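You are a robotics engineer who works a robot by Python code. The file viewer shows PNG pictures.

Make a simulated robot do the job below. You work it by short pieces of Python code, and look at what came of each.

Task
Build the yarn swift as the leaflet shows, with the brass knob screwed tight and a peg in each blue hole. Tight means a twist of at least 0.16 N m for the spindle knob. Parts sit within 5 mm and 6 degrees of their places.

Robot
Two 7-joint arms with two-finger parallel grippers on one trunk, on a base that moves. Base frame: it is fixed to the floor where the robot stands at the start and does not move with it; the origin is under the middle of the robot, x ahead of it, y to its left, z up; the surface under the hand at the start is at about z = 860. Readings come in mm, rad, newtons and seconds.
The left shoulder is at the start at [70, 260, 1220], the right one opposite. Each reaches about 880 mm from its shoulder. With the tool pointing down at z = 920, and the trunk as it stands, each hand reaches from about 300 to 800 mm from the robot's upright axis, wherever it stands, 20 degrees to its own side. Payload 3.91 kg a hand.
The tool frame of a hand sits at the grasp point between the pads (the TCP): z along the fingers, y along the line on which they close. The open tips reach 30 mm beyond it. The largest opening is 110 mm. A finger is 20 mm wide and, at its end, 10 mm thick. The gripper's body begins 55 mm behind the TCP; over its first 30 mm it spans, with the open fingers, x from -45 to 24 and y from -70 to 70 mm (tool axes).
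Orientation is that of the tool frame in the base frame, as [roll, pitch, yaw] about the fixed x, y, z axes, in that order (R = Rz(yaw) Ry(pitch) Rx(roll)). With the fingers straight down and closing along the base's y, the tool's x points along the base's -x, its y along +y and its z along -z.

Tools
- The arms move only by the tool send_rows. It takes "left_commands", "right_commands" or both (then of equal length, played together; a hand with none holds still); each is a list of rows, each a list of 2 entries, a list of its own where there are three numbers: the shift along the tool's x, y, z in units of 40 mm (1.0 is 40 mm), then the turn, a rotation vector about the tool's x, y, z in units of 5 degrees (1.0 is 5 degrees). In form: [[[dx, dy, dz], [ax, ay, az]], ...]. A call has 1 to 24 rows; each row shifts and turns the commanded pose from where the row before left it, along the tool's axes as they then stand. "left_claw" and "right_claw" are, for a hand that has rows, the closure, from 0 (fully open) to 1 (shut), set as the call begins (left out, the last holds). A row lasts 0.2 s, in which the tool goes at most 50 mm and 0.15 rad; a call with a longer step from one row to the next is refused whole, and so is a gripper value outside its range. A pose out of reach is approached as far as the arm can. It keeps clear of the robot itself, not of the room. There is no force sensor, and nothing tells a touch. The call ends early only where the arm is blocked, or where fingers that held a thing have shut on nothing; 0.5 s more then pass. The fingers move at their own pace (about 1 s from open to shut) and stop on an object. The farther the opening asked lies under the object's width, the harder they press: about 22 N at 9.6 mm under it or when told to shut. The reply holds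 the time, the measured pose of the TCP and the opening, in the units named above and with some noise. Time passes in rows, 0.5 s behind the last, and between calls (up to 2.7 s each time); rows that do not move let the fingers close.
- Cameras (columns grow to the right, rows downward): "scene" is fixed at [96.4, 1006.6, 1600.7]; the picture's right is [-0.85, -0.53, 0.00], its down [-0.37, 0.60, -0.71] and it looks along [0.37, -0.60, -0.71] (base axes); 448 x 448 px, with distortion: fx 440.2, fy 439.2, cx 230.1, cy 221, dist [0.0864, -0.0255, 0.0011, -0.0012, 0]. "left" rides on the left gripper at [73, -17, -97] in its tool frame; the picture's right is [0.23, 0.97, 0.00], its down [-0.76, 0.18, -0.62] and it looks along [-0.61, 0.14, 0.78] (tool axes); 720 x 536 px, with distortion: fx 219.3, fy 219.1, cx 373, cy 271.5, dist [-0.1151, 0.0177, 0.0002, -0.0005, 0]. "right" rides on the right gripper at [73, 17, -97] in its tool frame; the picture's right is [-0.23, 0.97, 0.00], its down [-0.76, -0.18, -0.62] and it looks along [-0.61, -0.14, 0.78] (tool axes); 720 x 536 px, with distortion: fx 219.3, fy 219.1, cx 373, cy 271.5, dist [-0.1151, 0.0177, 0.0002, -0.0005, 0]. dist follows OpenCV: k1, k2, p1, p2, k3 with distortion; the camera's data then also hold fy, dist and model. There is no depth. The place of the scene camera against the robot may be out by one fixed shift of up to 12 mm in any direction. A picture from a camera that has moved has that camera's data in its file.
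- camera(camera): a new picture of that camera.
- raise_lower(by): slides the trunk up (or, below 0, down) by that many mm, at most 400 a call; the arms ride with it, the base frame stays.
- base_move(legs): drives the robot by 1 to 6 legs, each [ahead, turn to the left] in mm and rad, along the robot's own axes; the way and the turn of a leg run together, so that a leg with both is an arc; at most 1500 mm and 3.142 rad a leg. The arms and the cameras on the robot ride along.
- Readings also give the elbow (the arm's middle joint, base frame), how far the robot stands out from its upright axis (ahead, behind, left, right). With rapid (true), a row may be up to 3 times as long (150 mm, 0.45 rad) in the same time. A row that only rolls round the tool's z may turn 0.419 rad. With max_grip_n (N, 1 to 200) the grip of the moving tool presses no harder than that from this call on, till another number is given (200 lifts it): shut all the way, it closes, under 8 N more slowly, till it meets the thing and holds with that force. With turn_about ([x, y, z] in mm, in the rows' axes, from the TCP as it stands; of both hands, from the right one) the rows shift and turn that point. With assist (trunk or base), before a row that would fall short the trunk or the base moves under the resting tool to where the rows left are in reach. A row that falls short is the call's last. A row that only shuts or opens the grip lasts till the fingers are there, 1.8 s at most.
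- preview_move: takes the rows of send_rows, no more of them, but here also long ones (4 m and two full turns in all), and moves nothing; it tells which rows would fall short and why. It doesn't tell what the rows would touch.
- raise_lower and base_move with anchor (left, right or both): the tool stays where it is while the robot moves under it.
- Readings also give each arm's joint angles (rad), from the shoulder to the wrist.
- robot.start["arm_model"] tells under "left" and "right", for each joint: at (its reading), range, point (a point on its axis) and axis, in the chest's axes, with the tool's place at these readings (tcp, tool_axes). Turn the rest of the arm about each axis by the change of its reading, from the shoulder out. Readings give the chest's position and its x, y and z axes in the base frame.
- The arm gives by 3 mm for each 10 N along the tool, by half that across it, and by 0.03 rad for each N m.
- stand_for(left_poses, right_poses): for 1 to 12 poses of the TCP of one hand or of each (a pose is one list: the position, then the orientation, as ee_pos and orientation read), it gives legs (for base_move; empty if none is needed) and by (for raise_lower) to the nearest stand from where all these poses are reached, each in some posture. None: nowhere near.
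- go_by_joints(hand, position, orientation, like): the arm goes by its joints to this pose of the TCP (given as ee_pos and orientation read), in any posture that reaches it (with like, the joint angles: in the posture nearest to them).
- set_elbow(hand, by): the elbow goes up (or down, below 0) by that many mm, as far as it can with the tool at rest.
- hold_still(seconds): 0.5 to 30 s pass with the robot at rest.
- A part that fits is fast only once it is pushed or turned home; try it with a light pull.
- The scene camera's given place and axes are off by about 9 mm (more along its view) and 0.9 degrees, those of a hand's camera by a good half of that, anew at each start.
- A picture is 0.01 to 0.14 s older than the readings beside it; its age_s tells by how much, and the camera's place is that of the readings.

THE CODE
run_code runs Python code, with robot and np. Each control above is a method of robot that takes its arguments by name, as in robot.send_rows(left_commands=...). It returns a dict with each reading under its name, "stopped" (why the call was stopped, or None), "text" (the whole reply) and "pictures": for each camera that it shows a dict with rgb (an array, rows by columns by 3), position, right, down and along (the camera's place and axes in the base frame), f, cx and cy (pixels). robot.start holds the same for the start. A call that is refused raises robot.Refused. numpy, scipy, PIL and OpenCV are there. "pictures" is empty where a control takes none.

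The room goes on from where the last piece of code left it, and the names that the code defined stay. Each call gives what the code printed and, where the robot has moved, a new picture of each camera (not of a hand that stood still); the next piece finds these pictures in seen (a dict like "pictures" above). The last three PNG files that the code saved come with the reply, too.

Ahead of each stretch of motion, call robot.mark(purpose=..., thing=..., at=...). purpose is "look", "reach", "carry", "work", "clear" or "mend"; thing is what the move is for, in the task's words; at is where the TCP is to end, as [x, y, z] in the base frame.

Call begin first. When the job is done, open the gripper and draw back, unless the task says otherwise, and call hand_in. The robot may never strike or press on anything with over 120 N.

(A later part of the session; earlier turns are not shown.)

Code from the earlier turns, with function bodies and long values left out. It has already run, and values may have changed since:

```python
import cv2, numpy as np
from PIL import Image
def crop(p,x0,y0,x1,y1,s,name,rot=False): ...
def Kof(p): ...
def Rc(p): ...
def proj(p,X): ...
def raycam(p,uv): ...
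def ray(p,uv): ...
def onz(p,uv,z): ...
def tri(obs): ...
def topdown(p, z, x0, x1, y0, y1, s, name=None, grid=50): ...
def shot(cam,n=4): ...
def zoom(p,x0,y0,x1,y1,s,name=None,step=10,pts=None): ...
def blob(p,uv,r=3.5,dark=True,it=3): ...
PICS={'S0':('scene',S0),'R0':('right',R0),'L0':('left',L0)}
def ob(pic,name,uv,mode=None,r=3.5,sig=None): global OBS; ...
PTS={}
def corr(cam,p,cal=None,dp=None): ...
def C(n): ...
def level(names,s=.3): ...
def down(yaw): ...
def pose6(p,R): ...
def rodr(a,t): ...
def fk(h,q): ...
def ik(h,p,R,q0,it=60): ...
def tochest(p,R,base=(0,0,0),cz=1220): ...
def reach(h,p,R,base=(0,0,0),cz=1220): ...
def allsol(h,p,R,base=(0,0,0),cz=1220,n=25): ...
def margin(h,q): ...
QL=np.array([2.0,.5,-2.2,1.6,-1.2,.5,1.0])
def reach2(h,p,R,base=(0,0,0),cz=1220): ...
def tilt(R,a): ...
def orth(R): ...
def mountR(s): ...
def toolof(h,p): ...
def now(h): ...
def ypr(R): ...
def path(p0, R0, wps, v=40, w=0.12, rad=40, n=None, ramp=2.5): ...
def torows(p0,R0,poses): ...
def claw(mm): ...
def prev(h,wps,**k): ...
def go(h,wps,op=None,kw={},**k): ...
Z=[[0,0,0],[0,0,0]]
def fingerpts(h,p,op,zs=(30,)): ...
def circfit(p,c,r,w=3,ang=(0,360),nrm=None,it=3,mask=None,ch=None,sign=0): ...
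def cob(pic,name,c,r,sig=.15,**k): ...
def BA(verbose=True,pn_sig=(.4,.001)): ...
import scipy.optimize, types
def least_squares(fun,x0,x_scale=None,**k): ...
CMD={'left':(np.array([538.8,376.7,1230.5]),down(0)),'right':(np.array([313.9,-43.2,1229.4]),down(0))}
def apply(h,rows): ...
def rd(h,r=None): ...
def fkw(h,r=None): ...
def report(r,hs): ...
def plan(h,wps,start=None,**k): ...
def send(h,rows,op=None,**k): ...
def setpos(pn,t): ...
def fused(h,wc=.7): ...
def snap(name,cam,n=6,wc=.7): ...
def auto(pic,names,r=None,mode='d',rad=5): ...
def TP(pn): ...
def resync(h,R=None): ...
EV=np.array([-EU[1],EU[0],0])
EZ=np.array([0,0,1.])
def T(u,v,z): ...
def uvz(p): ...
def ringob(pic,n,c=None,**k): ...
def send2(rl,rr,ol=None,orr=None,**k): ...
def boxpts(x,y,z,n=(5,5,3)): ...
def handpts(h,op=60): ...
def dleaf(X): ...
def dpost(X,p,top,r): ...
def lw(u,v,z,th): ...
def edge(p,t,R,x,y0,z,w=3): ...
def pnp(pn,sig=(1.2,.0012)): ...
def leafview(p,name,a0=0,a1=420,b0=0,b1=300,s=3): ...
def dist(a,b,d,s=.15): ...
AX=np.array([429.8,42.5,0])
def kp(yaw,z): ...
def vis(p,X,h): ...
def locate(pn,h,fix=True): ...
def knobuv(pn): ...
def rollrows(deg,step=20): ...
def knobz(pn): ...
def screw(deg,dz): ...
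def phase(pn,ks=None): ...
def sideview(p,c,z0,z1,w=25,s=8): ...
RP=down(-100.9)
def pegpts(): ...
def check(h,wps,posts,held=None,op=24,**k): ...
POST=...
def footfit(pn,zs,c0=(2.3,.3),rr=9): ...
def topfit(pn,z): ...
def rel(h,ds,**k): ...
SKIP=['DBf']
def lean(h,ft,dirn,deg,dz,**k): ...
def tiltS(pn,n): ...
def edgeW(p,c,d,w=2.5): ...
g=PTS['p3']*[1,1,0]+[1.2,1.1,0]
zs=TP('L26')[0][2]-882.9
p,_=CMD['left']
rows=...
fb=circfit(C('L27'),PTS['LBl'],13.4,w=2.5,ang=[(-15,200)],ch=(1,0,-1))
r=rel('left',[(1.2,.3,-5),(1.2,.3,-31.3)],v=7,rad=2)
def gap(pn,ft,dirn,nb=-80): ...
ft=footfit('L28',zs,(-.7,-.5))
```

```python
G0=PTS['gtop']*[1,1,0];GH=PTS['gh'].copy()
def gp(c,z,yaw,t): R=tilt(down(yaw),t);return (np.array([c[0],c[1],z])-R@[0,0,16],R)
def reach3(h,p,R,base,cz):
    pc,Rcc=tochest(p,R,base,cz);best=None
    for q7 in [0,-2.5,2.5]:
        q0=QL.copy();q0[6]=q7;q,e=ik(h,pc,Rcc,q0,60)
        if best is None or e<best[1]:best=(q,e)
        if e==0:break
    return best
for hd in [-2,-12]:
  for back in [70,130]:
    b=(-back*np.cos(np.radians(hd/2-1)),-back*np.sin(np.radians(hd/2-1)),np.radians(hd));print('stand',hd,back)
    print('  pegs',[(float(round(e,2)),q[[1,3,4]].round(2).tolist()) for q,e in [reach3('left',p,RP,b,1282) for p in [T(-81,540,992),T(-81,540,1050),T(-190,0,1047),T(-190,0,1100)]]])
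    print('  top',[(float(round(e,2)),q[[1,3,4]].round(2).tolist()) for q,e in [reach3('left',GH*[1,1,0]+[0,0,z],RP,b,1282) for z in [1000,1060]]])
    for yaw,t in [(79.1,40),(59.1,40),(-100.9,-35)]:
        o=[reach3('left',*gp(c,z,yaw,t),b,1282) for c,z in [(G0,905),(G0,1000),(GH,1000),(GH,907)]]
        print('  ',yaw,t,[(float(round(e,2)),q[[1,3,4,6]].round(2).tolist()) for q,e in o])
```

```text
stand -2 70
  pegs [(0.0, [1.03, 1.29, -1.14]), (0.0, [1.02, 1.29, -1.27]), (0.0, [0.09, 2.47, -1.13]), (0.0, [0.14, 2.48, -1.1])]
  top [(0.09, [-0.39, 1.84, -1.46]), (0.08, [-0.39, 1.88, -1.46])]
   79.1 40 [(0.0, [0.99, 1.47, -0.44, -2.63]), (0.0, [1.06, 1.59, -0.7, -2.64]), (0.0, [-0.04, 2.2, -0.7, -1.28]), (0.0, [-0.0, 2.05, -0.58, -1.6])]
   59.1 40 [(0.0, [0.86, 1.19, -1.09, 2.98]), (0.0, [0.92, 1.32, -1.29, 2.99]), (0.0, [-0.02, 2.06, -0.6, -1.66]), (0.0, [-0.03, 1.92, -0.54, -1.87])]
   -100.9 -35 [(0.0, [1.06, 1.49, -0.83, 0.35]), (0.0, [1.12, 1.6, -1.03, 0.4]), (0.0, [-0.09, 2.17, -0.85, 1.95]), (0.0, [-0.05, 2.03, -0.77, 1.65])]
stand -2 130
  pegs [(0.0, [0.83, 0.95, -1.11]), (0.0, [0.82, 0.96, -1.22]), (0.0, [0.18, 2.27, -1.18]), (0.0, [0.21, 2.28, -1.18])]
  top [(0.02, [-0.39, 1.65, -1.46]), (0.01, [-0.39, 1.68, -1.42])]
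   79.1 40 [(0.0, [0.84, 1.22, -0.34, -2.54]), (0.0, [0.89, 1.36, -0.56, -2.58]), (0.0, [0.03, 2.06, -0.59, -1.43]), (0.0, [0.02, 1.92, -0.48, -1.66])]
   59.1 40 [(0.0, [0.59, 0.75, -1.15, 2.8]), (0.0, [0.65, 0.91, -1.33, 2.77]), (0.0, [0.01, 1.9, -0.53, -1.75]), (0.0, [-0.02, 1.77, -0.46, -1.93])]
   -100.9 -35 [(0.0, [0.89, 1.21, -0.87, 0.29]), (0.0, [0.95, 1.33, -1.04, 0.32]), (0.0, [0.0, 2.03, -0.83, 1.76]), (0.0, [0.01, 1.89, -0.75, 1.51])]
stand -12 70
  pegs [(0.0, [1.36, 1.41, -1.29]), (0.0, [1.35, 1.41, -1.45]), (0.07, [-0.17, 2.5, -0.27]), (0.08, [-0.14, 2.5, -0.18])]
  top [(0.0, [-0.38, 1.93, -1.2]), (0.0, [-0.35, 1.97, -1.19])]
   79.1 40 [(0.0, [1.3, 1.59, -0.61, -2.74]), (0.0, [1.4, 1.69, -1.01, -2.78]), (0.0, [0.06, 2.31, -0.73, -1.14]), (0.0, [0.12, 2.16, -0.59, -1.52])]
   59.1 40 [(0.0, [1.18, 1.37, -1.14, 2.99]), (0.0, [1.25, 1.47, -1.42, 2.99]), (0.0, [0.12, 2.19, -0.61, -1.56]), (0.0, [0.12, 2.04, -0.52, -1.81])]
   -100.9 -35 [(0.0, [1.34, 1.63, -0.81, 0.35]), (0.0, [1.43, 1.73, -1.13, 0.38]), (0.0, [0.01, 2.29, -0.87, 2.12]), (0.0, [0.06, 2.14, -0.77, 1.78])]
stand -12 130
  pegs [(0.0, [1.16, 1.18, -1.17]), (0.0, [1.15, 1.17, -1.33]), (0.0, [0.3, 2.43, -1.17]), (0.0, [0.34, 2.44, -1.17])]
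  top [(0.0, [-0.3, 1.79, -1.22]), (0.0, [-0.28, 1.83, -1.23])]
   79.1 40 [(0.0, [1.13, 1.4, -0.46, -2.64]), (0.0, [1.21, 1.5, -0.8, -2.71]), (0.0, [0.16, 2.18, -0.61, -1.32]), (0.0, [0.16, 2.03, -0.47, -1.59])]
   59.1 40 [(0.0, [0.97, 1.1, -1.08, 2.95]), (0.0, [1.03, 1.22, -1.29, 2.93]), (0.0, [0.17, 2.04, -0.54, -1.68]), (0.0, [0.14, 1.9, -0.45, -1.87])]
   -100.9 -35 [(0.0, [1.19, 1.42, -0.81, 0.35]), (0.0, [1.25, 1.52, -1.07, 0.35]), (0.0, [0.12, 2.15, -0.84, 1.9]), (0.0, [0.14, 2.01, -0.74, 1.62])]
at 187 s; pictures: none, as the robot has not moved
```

```python
def safe(p):
    return p
def topdown2(pn,z):
    p=C(pn);x0,x1,y0,y1,s=-1800,600,-1300,1300,.24
    im=topdown(p,z,x0,x1,y0,y1,s,grid=250);return im
Image.fromarray(np.vstack([np.hstack([topdown2('L10',0),topdown2('L27',0)]),np.hstack([topdown2('L23',0),topdown2('R0',0)])])).save('a.png')
POST['pl']=(PTS['LBl'],1058,12);POST.pop('guide')
GR=tilt(down(79.1),42);gpos=G0+[0,0,908]-GR@[0,0,16]
p,_=CMD['left']
wps=[([p[0]-2,p[1]+6,1108],down(-108)),(T(-55,290,1115),tilt(down(-190),8)),(gpos+[0,0,165],tilt(down(-255),30)),(gpos+[0,0,140],GR)]
rows=check('left',wps,POST|{'guide':(PTS['gtop'],1020,12)},op=50,v=40,w=.14,rad=25,n=24,ramp=1)
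print(max(np.linalg.norm(a[0]) for a in rows)*40,max(np.linalg.norm(a[1]) for a in rows)*np.radians(5))
```

```text
leaflet [57, 74, 80, 85, 91, 97, 104, 112, 119, 128, 135, 141, 140, 136, 133, 131, 129, 128, 128, 129, 127, 123, 118, 109]
p4 125; knob 180; pf 186; pr 331; pl 22; guide 27; 
24 rows: every row is in reach
30.139564680494644 0.14276939781503017
at 187 s; pictures: scene, a.png
```

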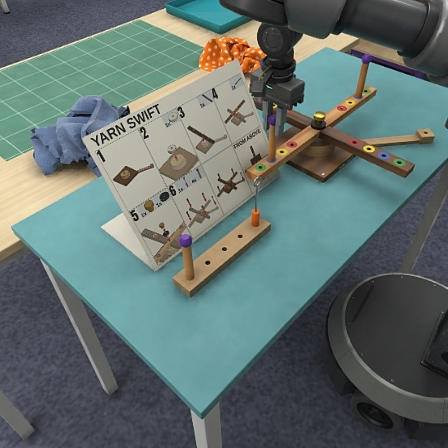

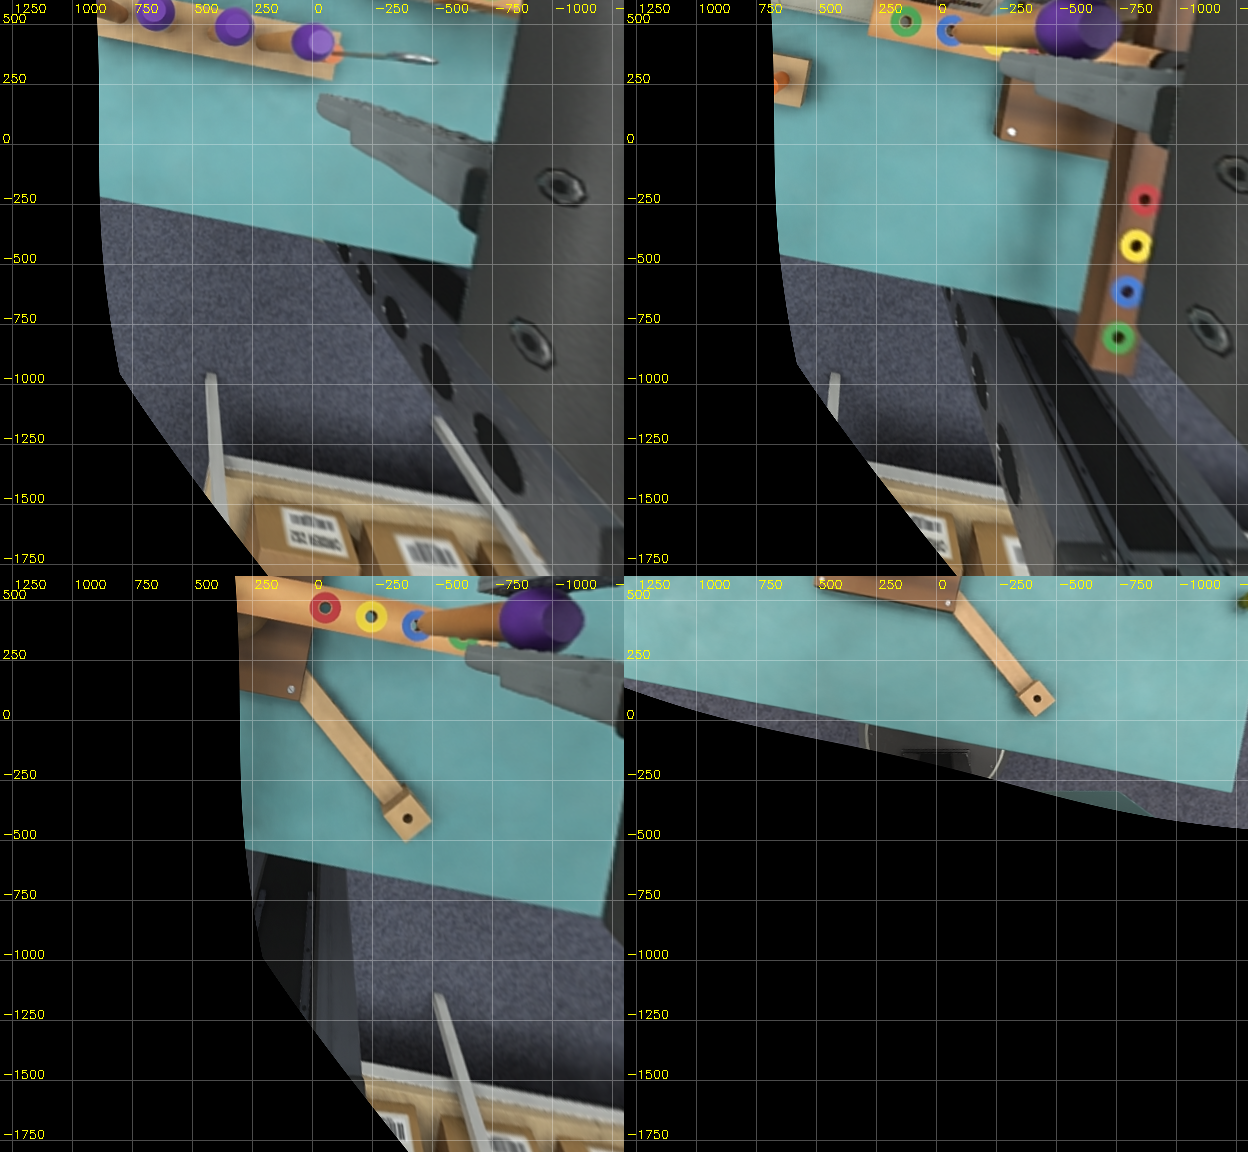

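```python
robot.mark(purpose='clear',thing='third peg',at=[465,238,1108])
r=send('left',[Z],op=50)
robot.mark(purpose='reach',thing='yarn guide',at=[float(a) for a in gpos])
r=send('left',rows)
snap('L29','left',wc=0);snap('S32','scene')
zoom(PICS['L29'][1],300,190,450,320,7,'a.png',pts=proj(C('L29'),[PTS['gtop'],G0+[0,0,1008],G0+[0,0,883]]));
```

```text
left t 187.7 open 49.9 q [ 1.969  0.606 -2.072  2.108 -1.183  0.143  1.3  ] chest [0.7, -1.0, 1284.1]
    cmd [ 466.8  231.7 1046.7] [-100.9    0.    -0. ]
    cam [ 467.3  230.9 1044.5] [-100.67   -0.14    0.3 ]
    read [ 466.6  230.4 1045.5] [-100.82   -0.03    0.29]
    fk [ 467.6  229.5 1047.4] [-100.65   -0.15    0.26]
left t 193.1 open 49.9 q [ 2.019  1.332 -2.168  1.829 -1.1    0.744 -2.702] chest [0.1, -1.0, 1280.9]
    cmd [ 417.   401.8 1059.9] [79.1  0.  42. ]
    cam [ 417.8  401.  1057.6] [79.15 -0.06 42.03]
    read [ 416.6  399.8 1059.3] [79.07  0.02 42.  ]
    fk [ 417.2  399.5 1059.6] [79.12  0.04 41.96]
at 193 s; pictures: scene, left, a.png
```

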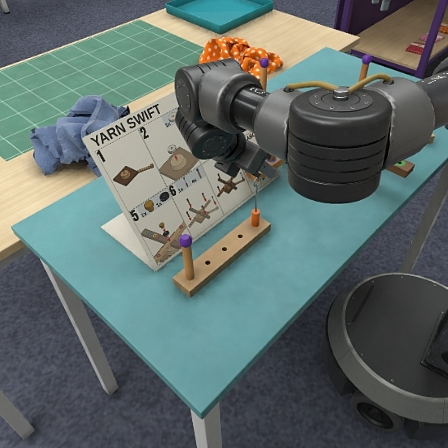

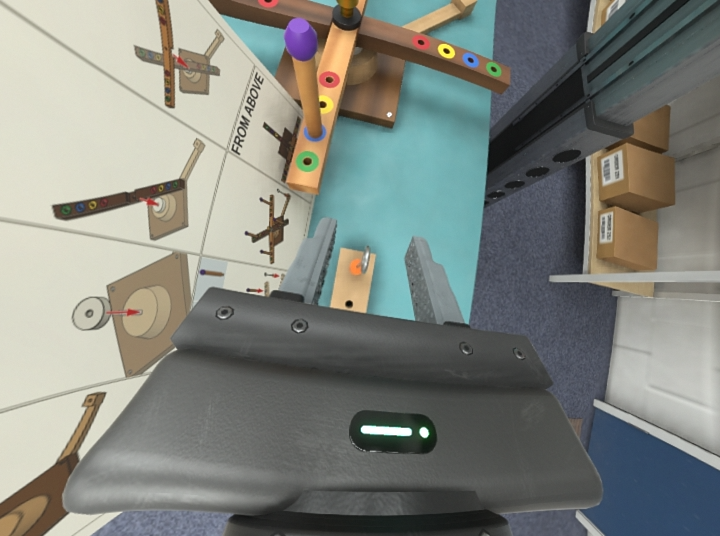

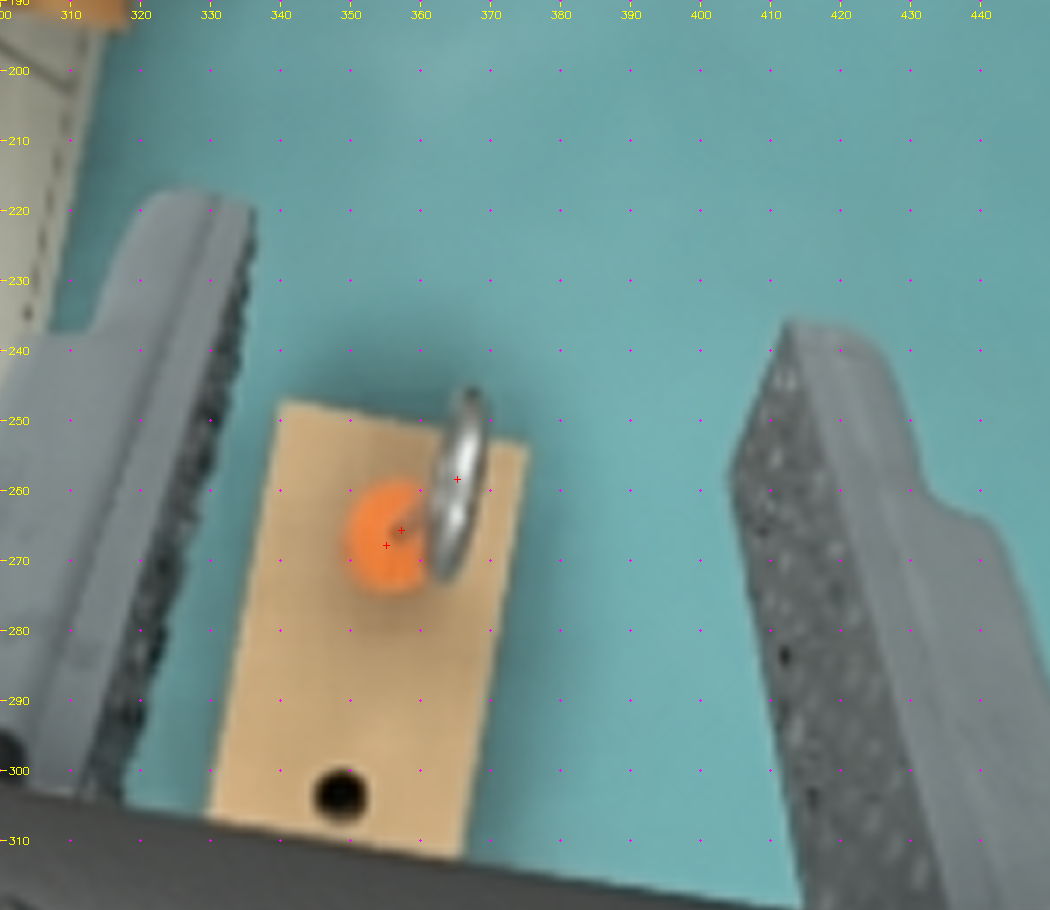

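```python
CMD['left']=(TP('L29')[0],CMD['left'][1])
rows=check('left',[(gpos,GR)],POST,op=50,v=22)
r=send('left',rows,op=42)
snap('L30','left',wc=0);snap('S33','scene')
f=circfit(C('L30'),PTS['gtop'],9,w=2);t,R=TP('L30');print(f['c'],f['r'],f['rms'],R.T@(f['c']-t),R.T@(f['c']-[0,0,15]-t))
zoom(PICS['L30'][1],280,40,560,320,4,'a.png',pts=f['pts'][::6]);
```

```text
leaflet [105, 98, 87, 77, 67, 57, 46, 39, 36]
p4 38; knob 310; pf 382; pr 501; pl 126; 
9 rows: every row is in reach
left t 195.2 open 41.9 q [ 1.618  1.229 -2.218  1.667 -0.742  0.663 -2.798] chest [0.2, -0.9, 1280.9]
    cmd [417.  401.8 919.9] [79.1  0.  42. ]
    cam [418.6 402.9 918.5] [79.05  0.01 41.91]
    read [416.8 403.1 921.4] [79.07  0.02 42.  ]
    fk [417.1 402.  920.1] [79.13 -0.04 41.96]
[414.90218412 392.81226001 923.04533647] 8.93795528333217 0.039596015190665135 [9.52789096 0.62660339 4.4853397 ] [-0.49239401  0.62827346 15.64750285]
at 195 s; pictures: scene, left, a.png
```

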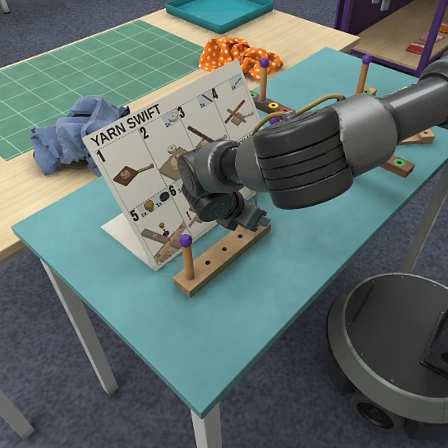

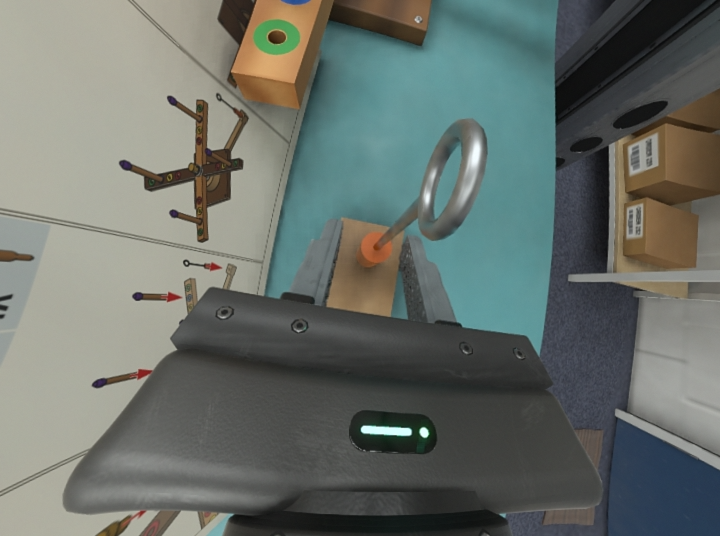

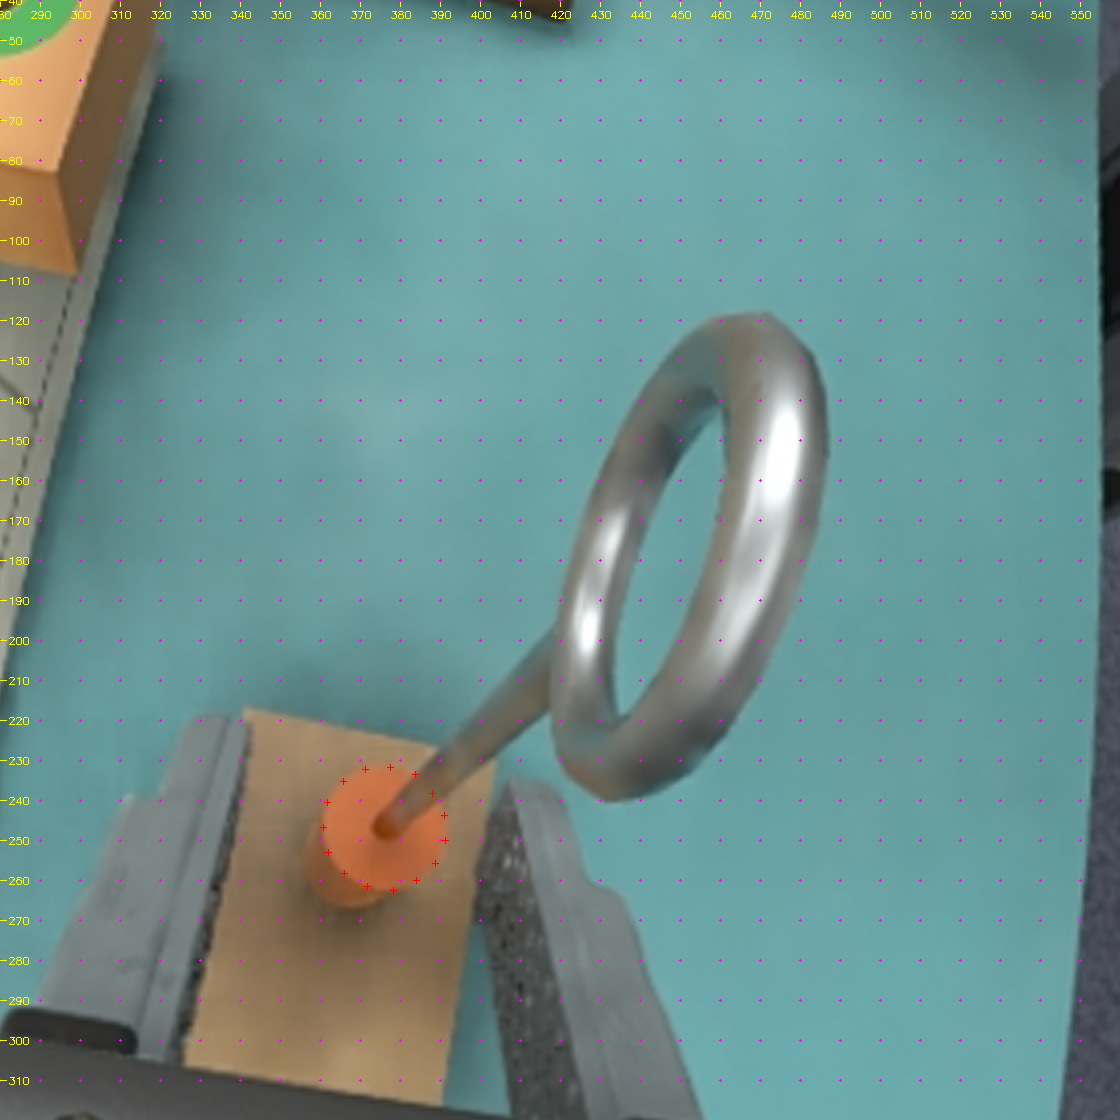

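```python
leafview(C('L30'),'a.png',180,320,20,110,9)
r=send('left',[Z],op=0)
snap('L31','left',wc=0)
f=circfit(C('L31'),PTS['gtop'],9,w=2);t,R=TP('L31');print(f['c'],f['r'],f['rms'],R.T@(f['c']-t),f['uv'])
```

```text
left t 196.2 open 16.7 q [ 1.62   1.229 -2.218  1.667 -0.744  0.663 -2.798] chest [0.3, -0.8, 1280.9]
    cmd [417.  401.8 919.9] [79.1  0.  42. ]
    cam [418.8 403.2 918.9] [79.07 -0.   41.9 ]
    read [417.  403.3 921.8] [79.07  0.02 42.  ]
    fk [417.5 402.3 920.7] [79.13 -0.03 41.92]
[415.53132942 392.65400461 923.04533647] 9.009663979607875 0.08240332378748683 [9.45751299 0.22496053 5.0481866 ] [375.49271229 246.24695544]
at 196 s; pictures: scene, left, a.png
```

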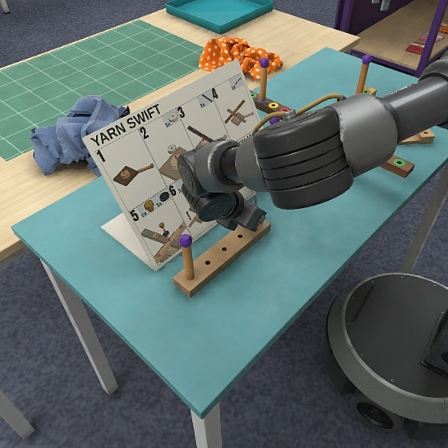

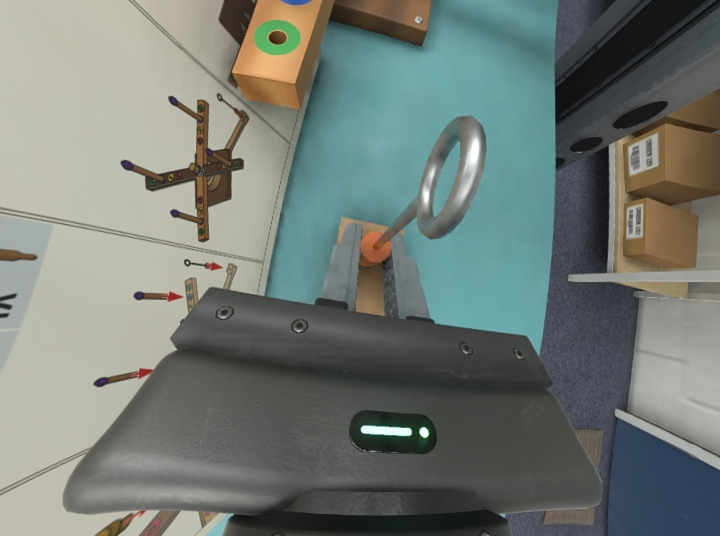

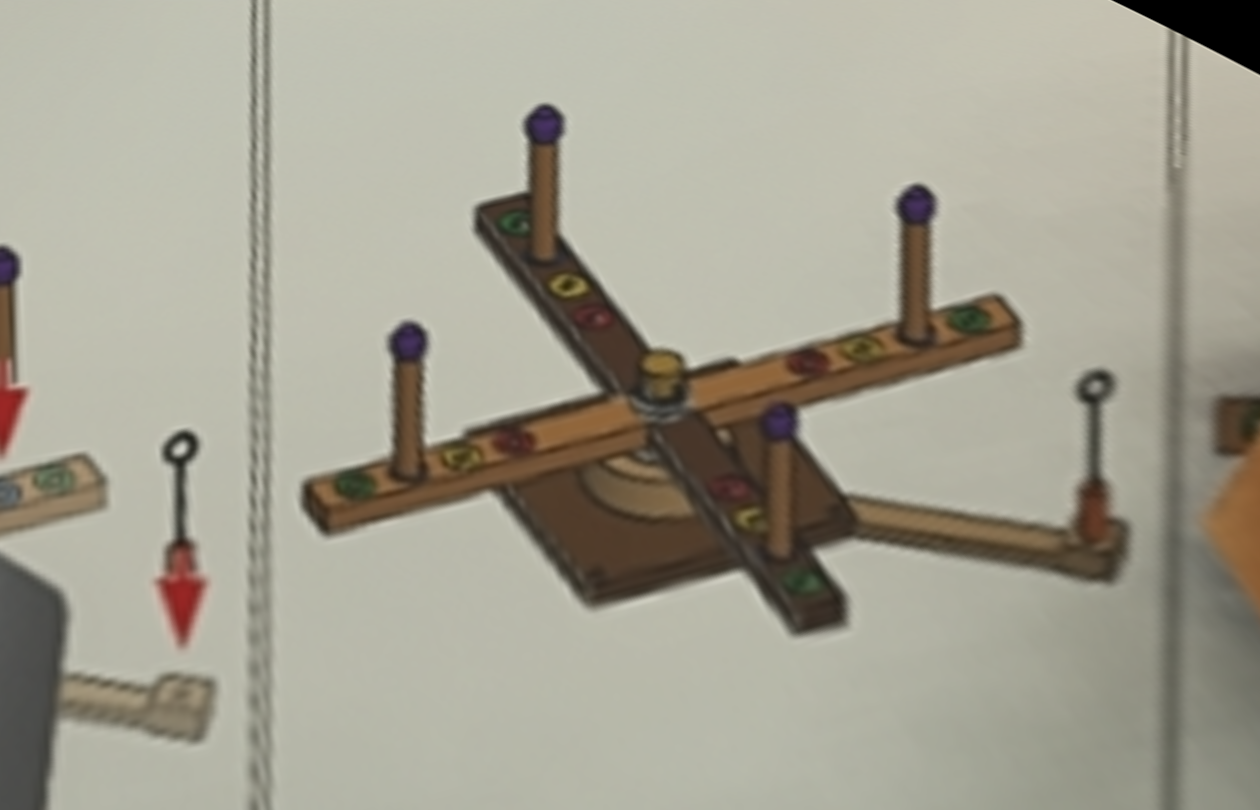

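```python
hg=R.T@(f['c']-t);gax=R.T@EZ
robot.mark(purpose='carry',thing='yarn guide',at=[196.3,-139.5,922.5])
r=rel('left',[(0,0,100)],v=20,ramp=3.5)
snap('L32','left',wc=0);t,R=TP('L32');f=circfit(C('L32'),t+R@hg,9,w=2);print(f['uv'],f['rms'])
assert np.linalg.norm(f['uv']-[375.5,246.2])<3
r=robot.base_move(legs=[[-100,0]]);report(r,['left','right']);print(r['robot x, y, heading'])
resync('left');resync('right')
snap('L33','left',wc=0)
gput=GH*[1,1,0]+[0,0,GH[2]+40]-GR@hg;print(gput)
held=np.array([hg+gax*s for s in np.linspace(-58,96,12)])
rows=check('left',[(T(-190,100,1030),GR),(gput+30*EV+[0,0,85],GR),(gput+[0,0,32],GR)],POST,held,op=18,v=38,rad=30)
```

```text
left t 198.4 open 16.7 q [ 1.864  1.328 -2.121  1.798 -1.033  0.7   -2.744] chest [0.2, -0.8, 1280.9]
    cmd [ 417.   401.8 1019.9] [79.1  0.  42. ]
    cam [ 418.6  403.6 1018.9] [79.24  0.1  41.87]
    read [ 416.5  402.6 1020.4] [79.14  0.11 41.88]
    fk [ 416.4  401.8 1020.5] [79.16  0.13 41.92]
[375.47774652 246.27414986] 0.08774769025095885
left t 200.2 open 16.7 q [ 1.862  1.326 -2.121  1.796 -1.031  0.7   -2.744] chest [-99.1, 4.0, 1282.0]
    cmd [ 417.   401.8 1019.9] [79.1  0.  42. ]
    cam [ 318.5  407.1 1018.8] [79.27  0.12 41.85]
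    read [ 317.7  406.9 1019.8] [79.11  0.06 41.88]
    fk [ 317.5  406.3 1020.5] [79.14  0.05 41.92]
right t 200.2 open 50.4 q [ 2.157  0.915 -2.182  1.868 -1.346  0.295  1.634] chest [-99.1, 4.0, 1282.0]
    cmd [ 470. -430. 1100.] [45.  0.  0.]
    cam [ 369.  -427.5 1100.1] [44.52 -0.2  -0.02]
    read [ 369.7 -426.2 1099.8] [44.67 -0.26  0.06]
    fk [ 368.8 -426.9 1100.6] [44.52 -0.25  0.01]
[-99.2, 2.7, -0.038]
[ 196.47015297 -139.83257168  922.63337851]
leaflet [173, 174, 177, 179, 181, 183, 185, 186, 187, 193, 205, 221, 237, 256, 278, 299, 308, 304, 302]
p4 116; knob 120; pf 298; pr 111; pl 104; 
19 rows: every row is in reach
at 200 s; pictures: scene, right, left
```

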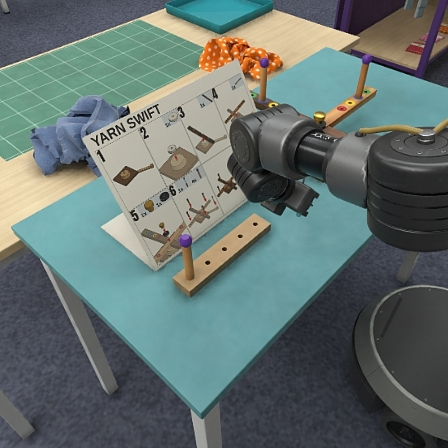

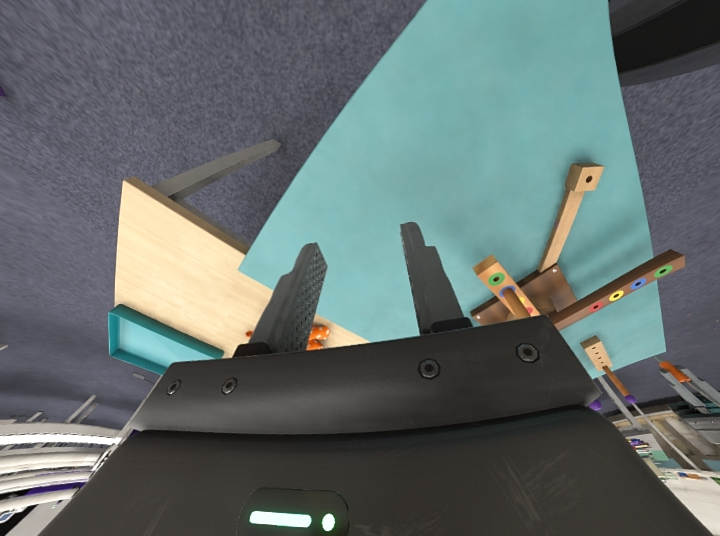

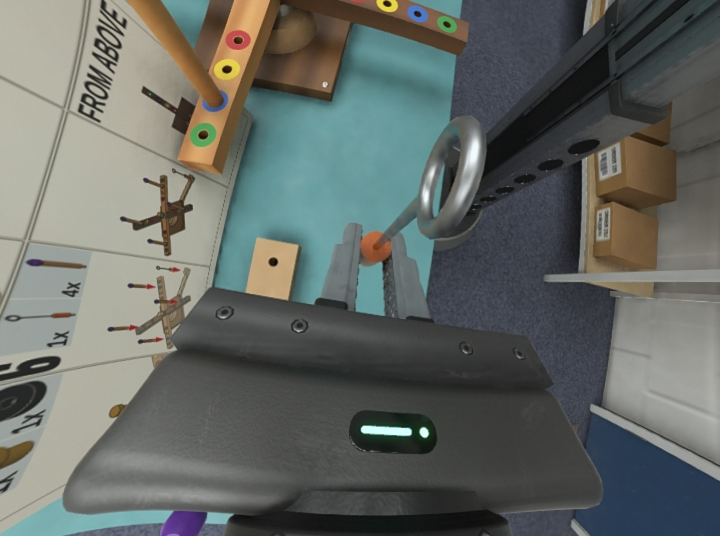

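```python
rows=check('left',[(T(-190,100,1032),GR),(gput+110*EV+[0,0,100],GR),(gput+28*EV+[0,0,38],GR)],POST,held,op=18,v=38,rad=30)
r=send('left',rows)
snap('L34','left',wc=0);snap('R55','right',wc=0);snap('S34','scene')
t,R=TP('L34');f=circfit(C('L34'),t+R@hg,9,w=2);print('handle',f['uv'],f['c'])
fh=circfit(C('L34'),GH,5.3,w=3);print('hole',fh['c'],fh['r'],fh['rms'],GH)
zoom(PICS['L34'][1],290,150,460,300,7,'a.png',pts=fh['pts'][::8]);
```

```text
leaflet [173, 175, 177, 179, 181, 184, 186, 188, 189, 195, 207, 223, 241, 256, 268, 280, 290, 293]
p4 116; knob 124; pf 299; pr 112; pl 104; 
18 rows: every row is in reach
left t 204.3 open 16.7 q [ 1.442  0.103 -1.937  2.126 -0.534 -0.417 -1.576] chest [-99.0, 3.8, 1281.9]
    cmd [ 201.8 -112.3  960.6] [79.1 -0.  42. ]
    cam [ 201.2 -113.5  959.5] [79.14  0.17 41.9 ]
    read [ 200.  -113.2  960.2] [79.03  0.11 41.88]
    fk [ 200.3 -113.6  962. ] [79.13  0.12 41.92]
handle [375.47065223 246.20139046] [ 198.29882542 -123.67022161  963.31326796]
hole [ 195.07470302 -151.34267552  885.21015616] 3.5131509130369856 0.3280713707057865 [ 194.2814864  -150.00848946  885.21015616]
at 204 s; pictures: scene, left, a.png
```

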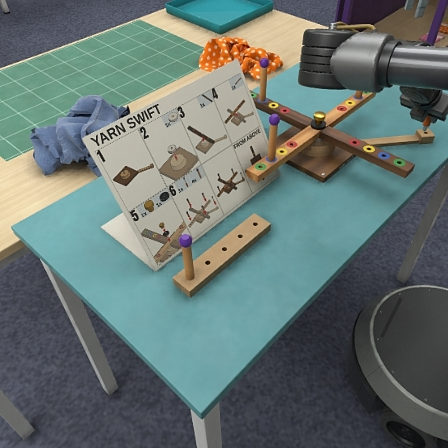

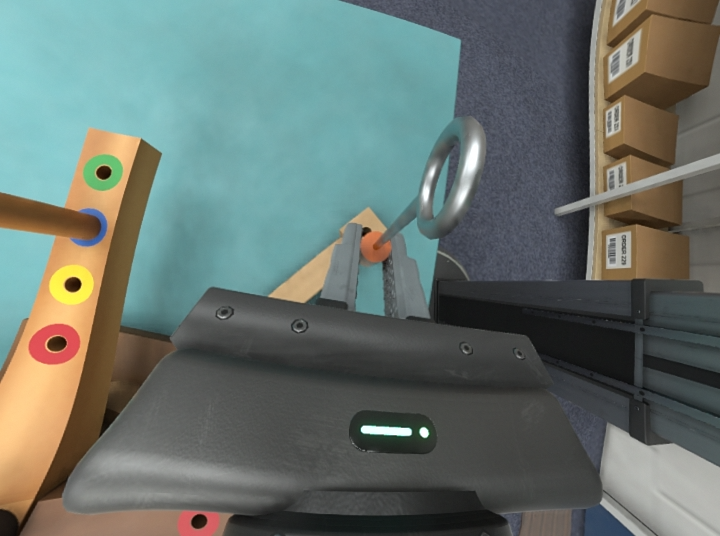

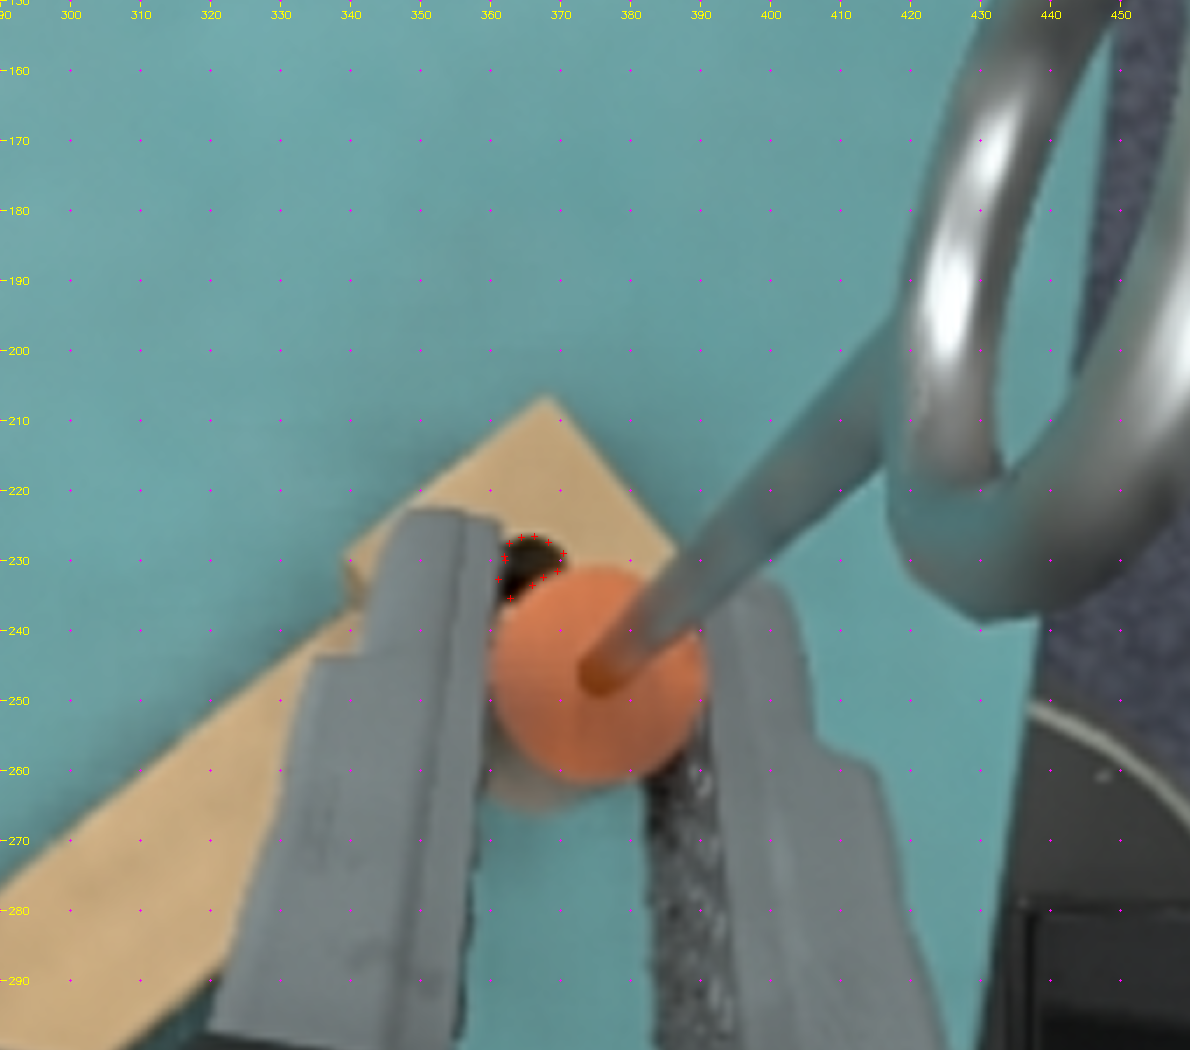

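```python
p=C('L34')
E=[]
for a in np.radians(np.arange(190,300,8)):
    d=np.array([np.cos(a),np.sin(a),0]);s,_=edgeW(p,GH+5.3*d,d,1.8);E.append((GH+(5.3+s)*d)[:2])
E=np.array(E);fh=scipy.optimize.least_squares(lambda x:np.linalg.norm(E-x,axis=1)-5.3,GH[:2],loss='cauchy',f_scale=.2);print(fh.x,np.abs(fh.fun).round(1))
od=(GH-AX)*[1,1,0];od/=np.linalg.norm(od);on=np.cross(EZ,od)
def blockedges(pn):
    p=C(pn);return [round(float(np.median([edgeW(p,GH+20*d+s*e,d,3)[0] for s in ss])),2) for d,e,ss in [(od,on,np.arange(2,17,2.)),(on,od,np.arange(2,17,2.))]]
for pn in ['L23','L34']: print(pn,blockedges(pn))
f23=circfit(C('L23'),GH,5.3,w=2);print(f23['c'],f23['r'])
pts=[t+R@(hg+gax*s) for s in [-57,-40,0,85]]+[GH]
zoom(PICS['R55'][1],540,120,680,260,8,'a.png',pts=proj(C('R55'),pts));zoom(PICS['S34'][1],395,85,448,150,14,'b.png',pts=proj(C('S34'),pts));
```

```text
[ 195.04826797 -149.48228235] [0.2 0.1 0.  0.1 0.1 0.1 0.  0.1 0.  0.1 0.  0.  0.1 0. ]
L23 [-1.92, -1.98]
L34 [-2.52, -2.1]
[ 194.30252777 -149.98583913  885.21015616] 4.987570503181889
at 204 s; pictures: a.png, b.png
```

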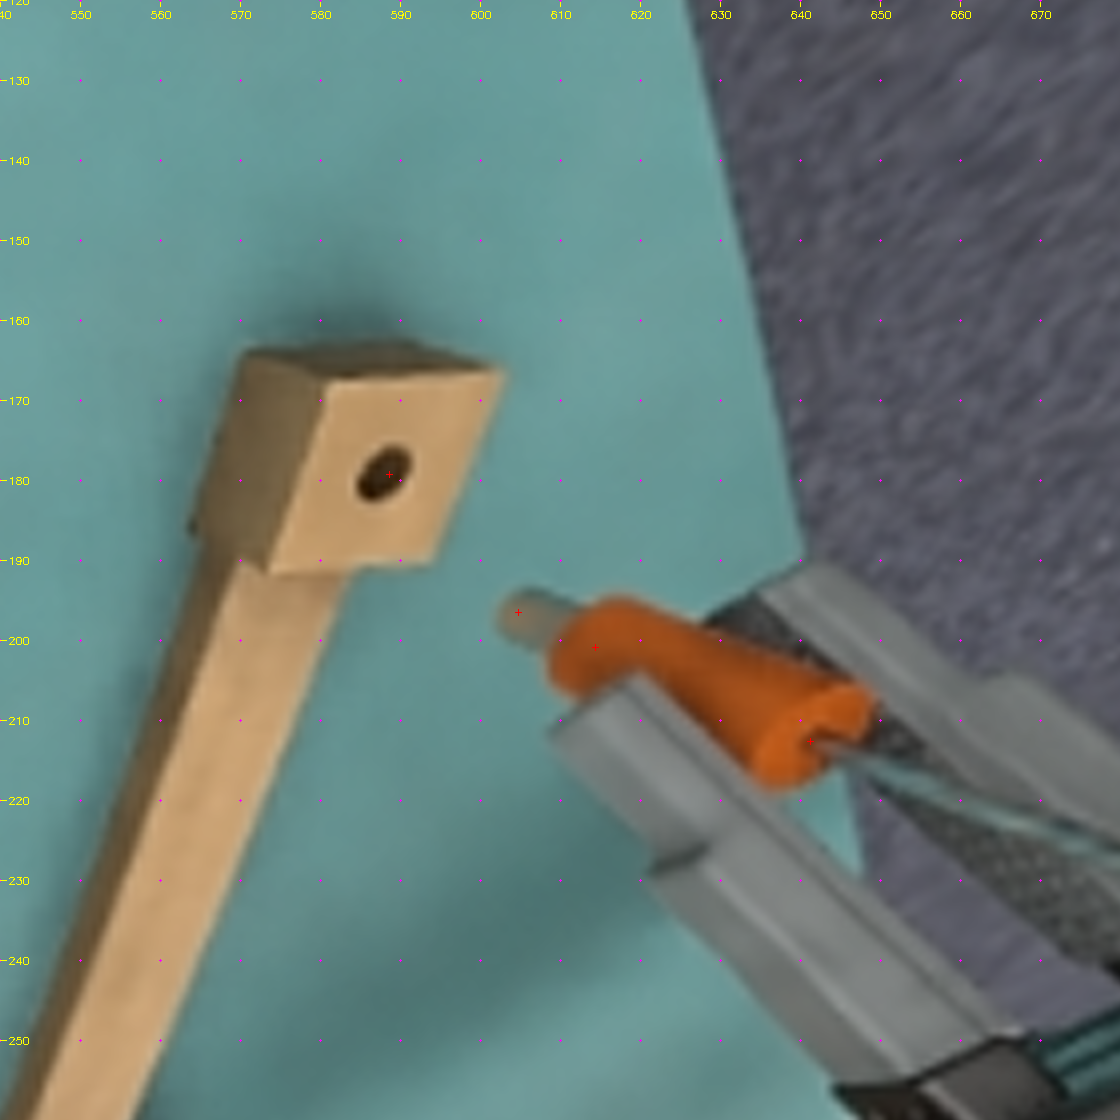

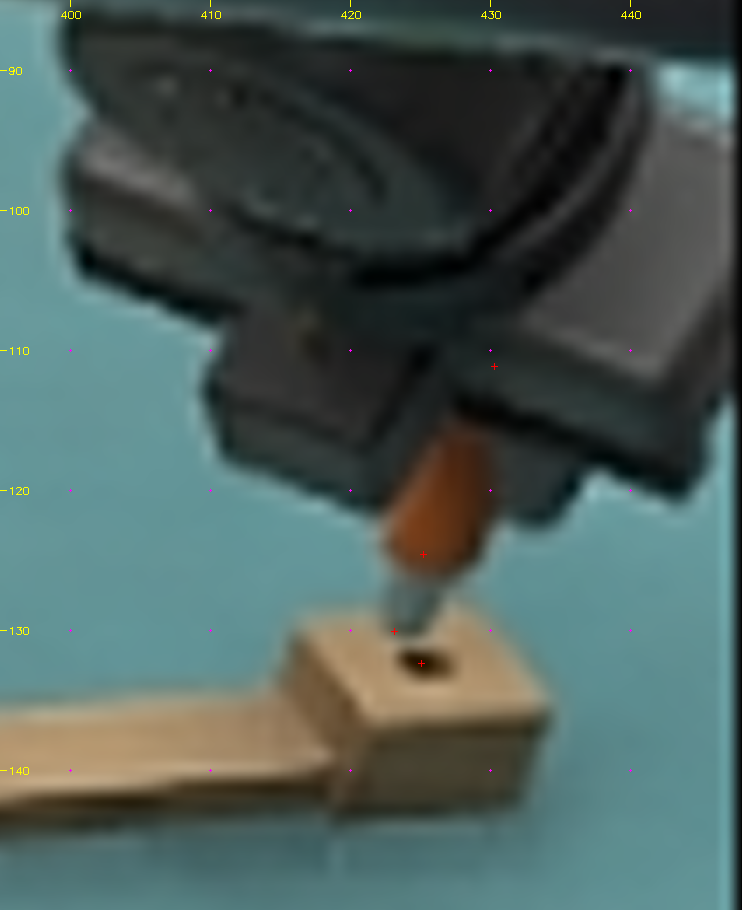

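```python
r=rel('left',[(-3.5,-26,-10),(-3.5,-26,-18)],v=9,rad=4)
def gcheck(i):
    snap('L%d'%i,'left',wc=0);snap('R%d'%(i+30),'right',wc=0);snap('S%d'%i,'scene');pn='L%d'%i
    t,R=TP(pn);f=circfit(C(pn),t+R@hg,9,w=2);print('handle',f['uv'].round(2),f['c'].round(2),'tip',(t+R@(hg-56*gax)).round(2))
    rp='R%d'%(i+30);pts=[t+R@(hg+gax*s) for s in [-56,-40,0]]+[GH]
    zoom(PICS[rp][1],550,140,670,230,9,'a.png',pts=proj(C(rp),pts));zoom(PICS['S%d'%i][1],395,85,448,150,14,'b.png',pts=proj(C('S%d'%i),pts));
    for n in ['LGr','LYr','LRr']: print(n,(circfit(C(pn),PTS[n],13.4,w=3)['c']-circfit(C('L34'),PTS[n],13.4,w=3)['c']).round(2))
    zoom(PICS[pn][1],290,180,460,320,7,'c.png',pts=proj(C(pn),[GH+18*(a*od+b*on) for a in(-1,1) for b in(-1,1)]));
gcheck(35)
```

```text
left t 206.0 open 16.7 q [ 1.396  0.038 -1.941  2.039 -0.527 -0.419 -1.602] chest [-99.0, 3.8, 1281.9]
    cmd [ 198.3 -138.3  942.6] [79.1 -0.  42. ]
    cam [ 198.7 -140.2  942.5] [79.24  0.15 41.85]
    read [ 198.  -139.5  943. ] [79.03  0.11 41.88]
    fk [ 198.  -139.4  944.8] [79.09  0.17 41.92]
handle [375.45 246.16] [ 196.04 -149.9   946.16] tip [ 196.18 -149.83  890.16]
LGr [ 0.12 -0.    0.  ]
LYr [0.19 0.2  0.  ]
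LRr [-0.1   0.25  0.  ]
at 206 s; pictures: scene, left, a.png, b.png, c.png
```

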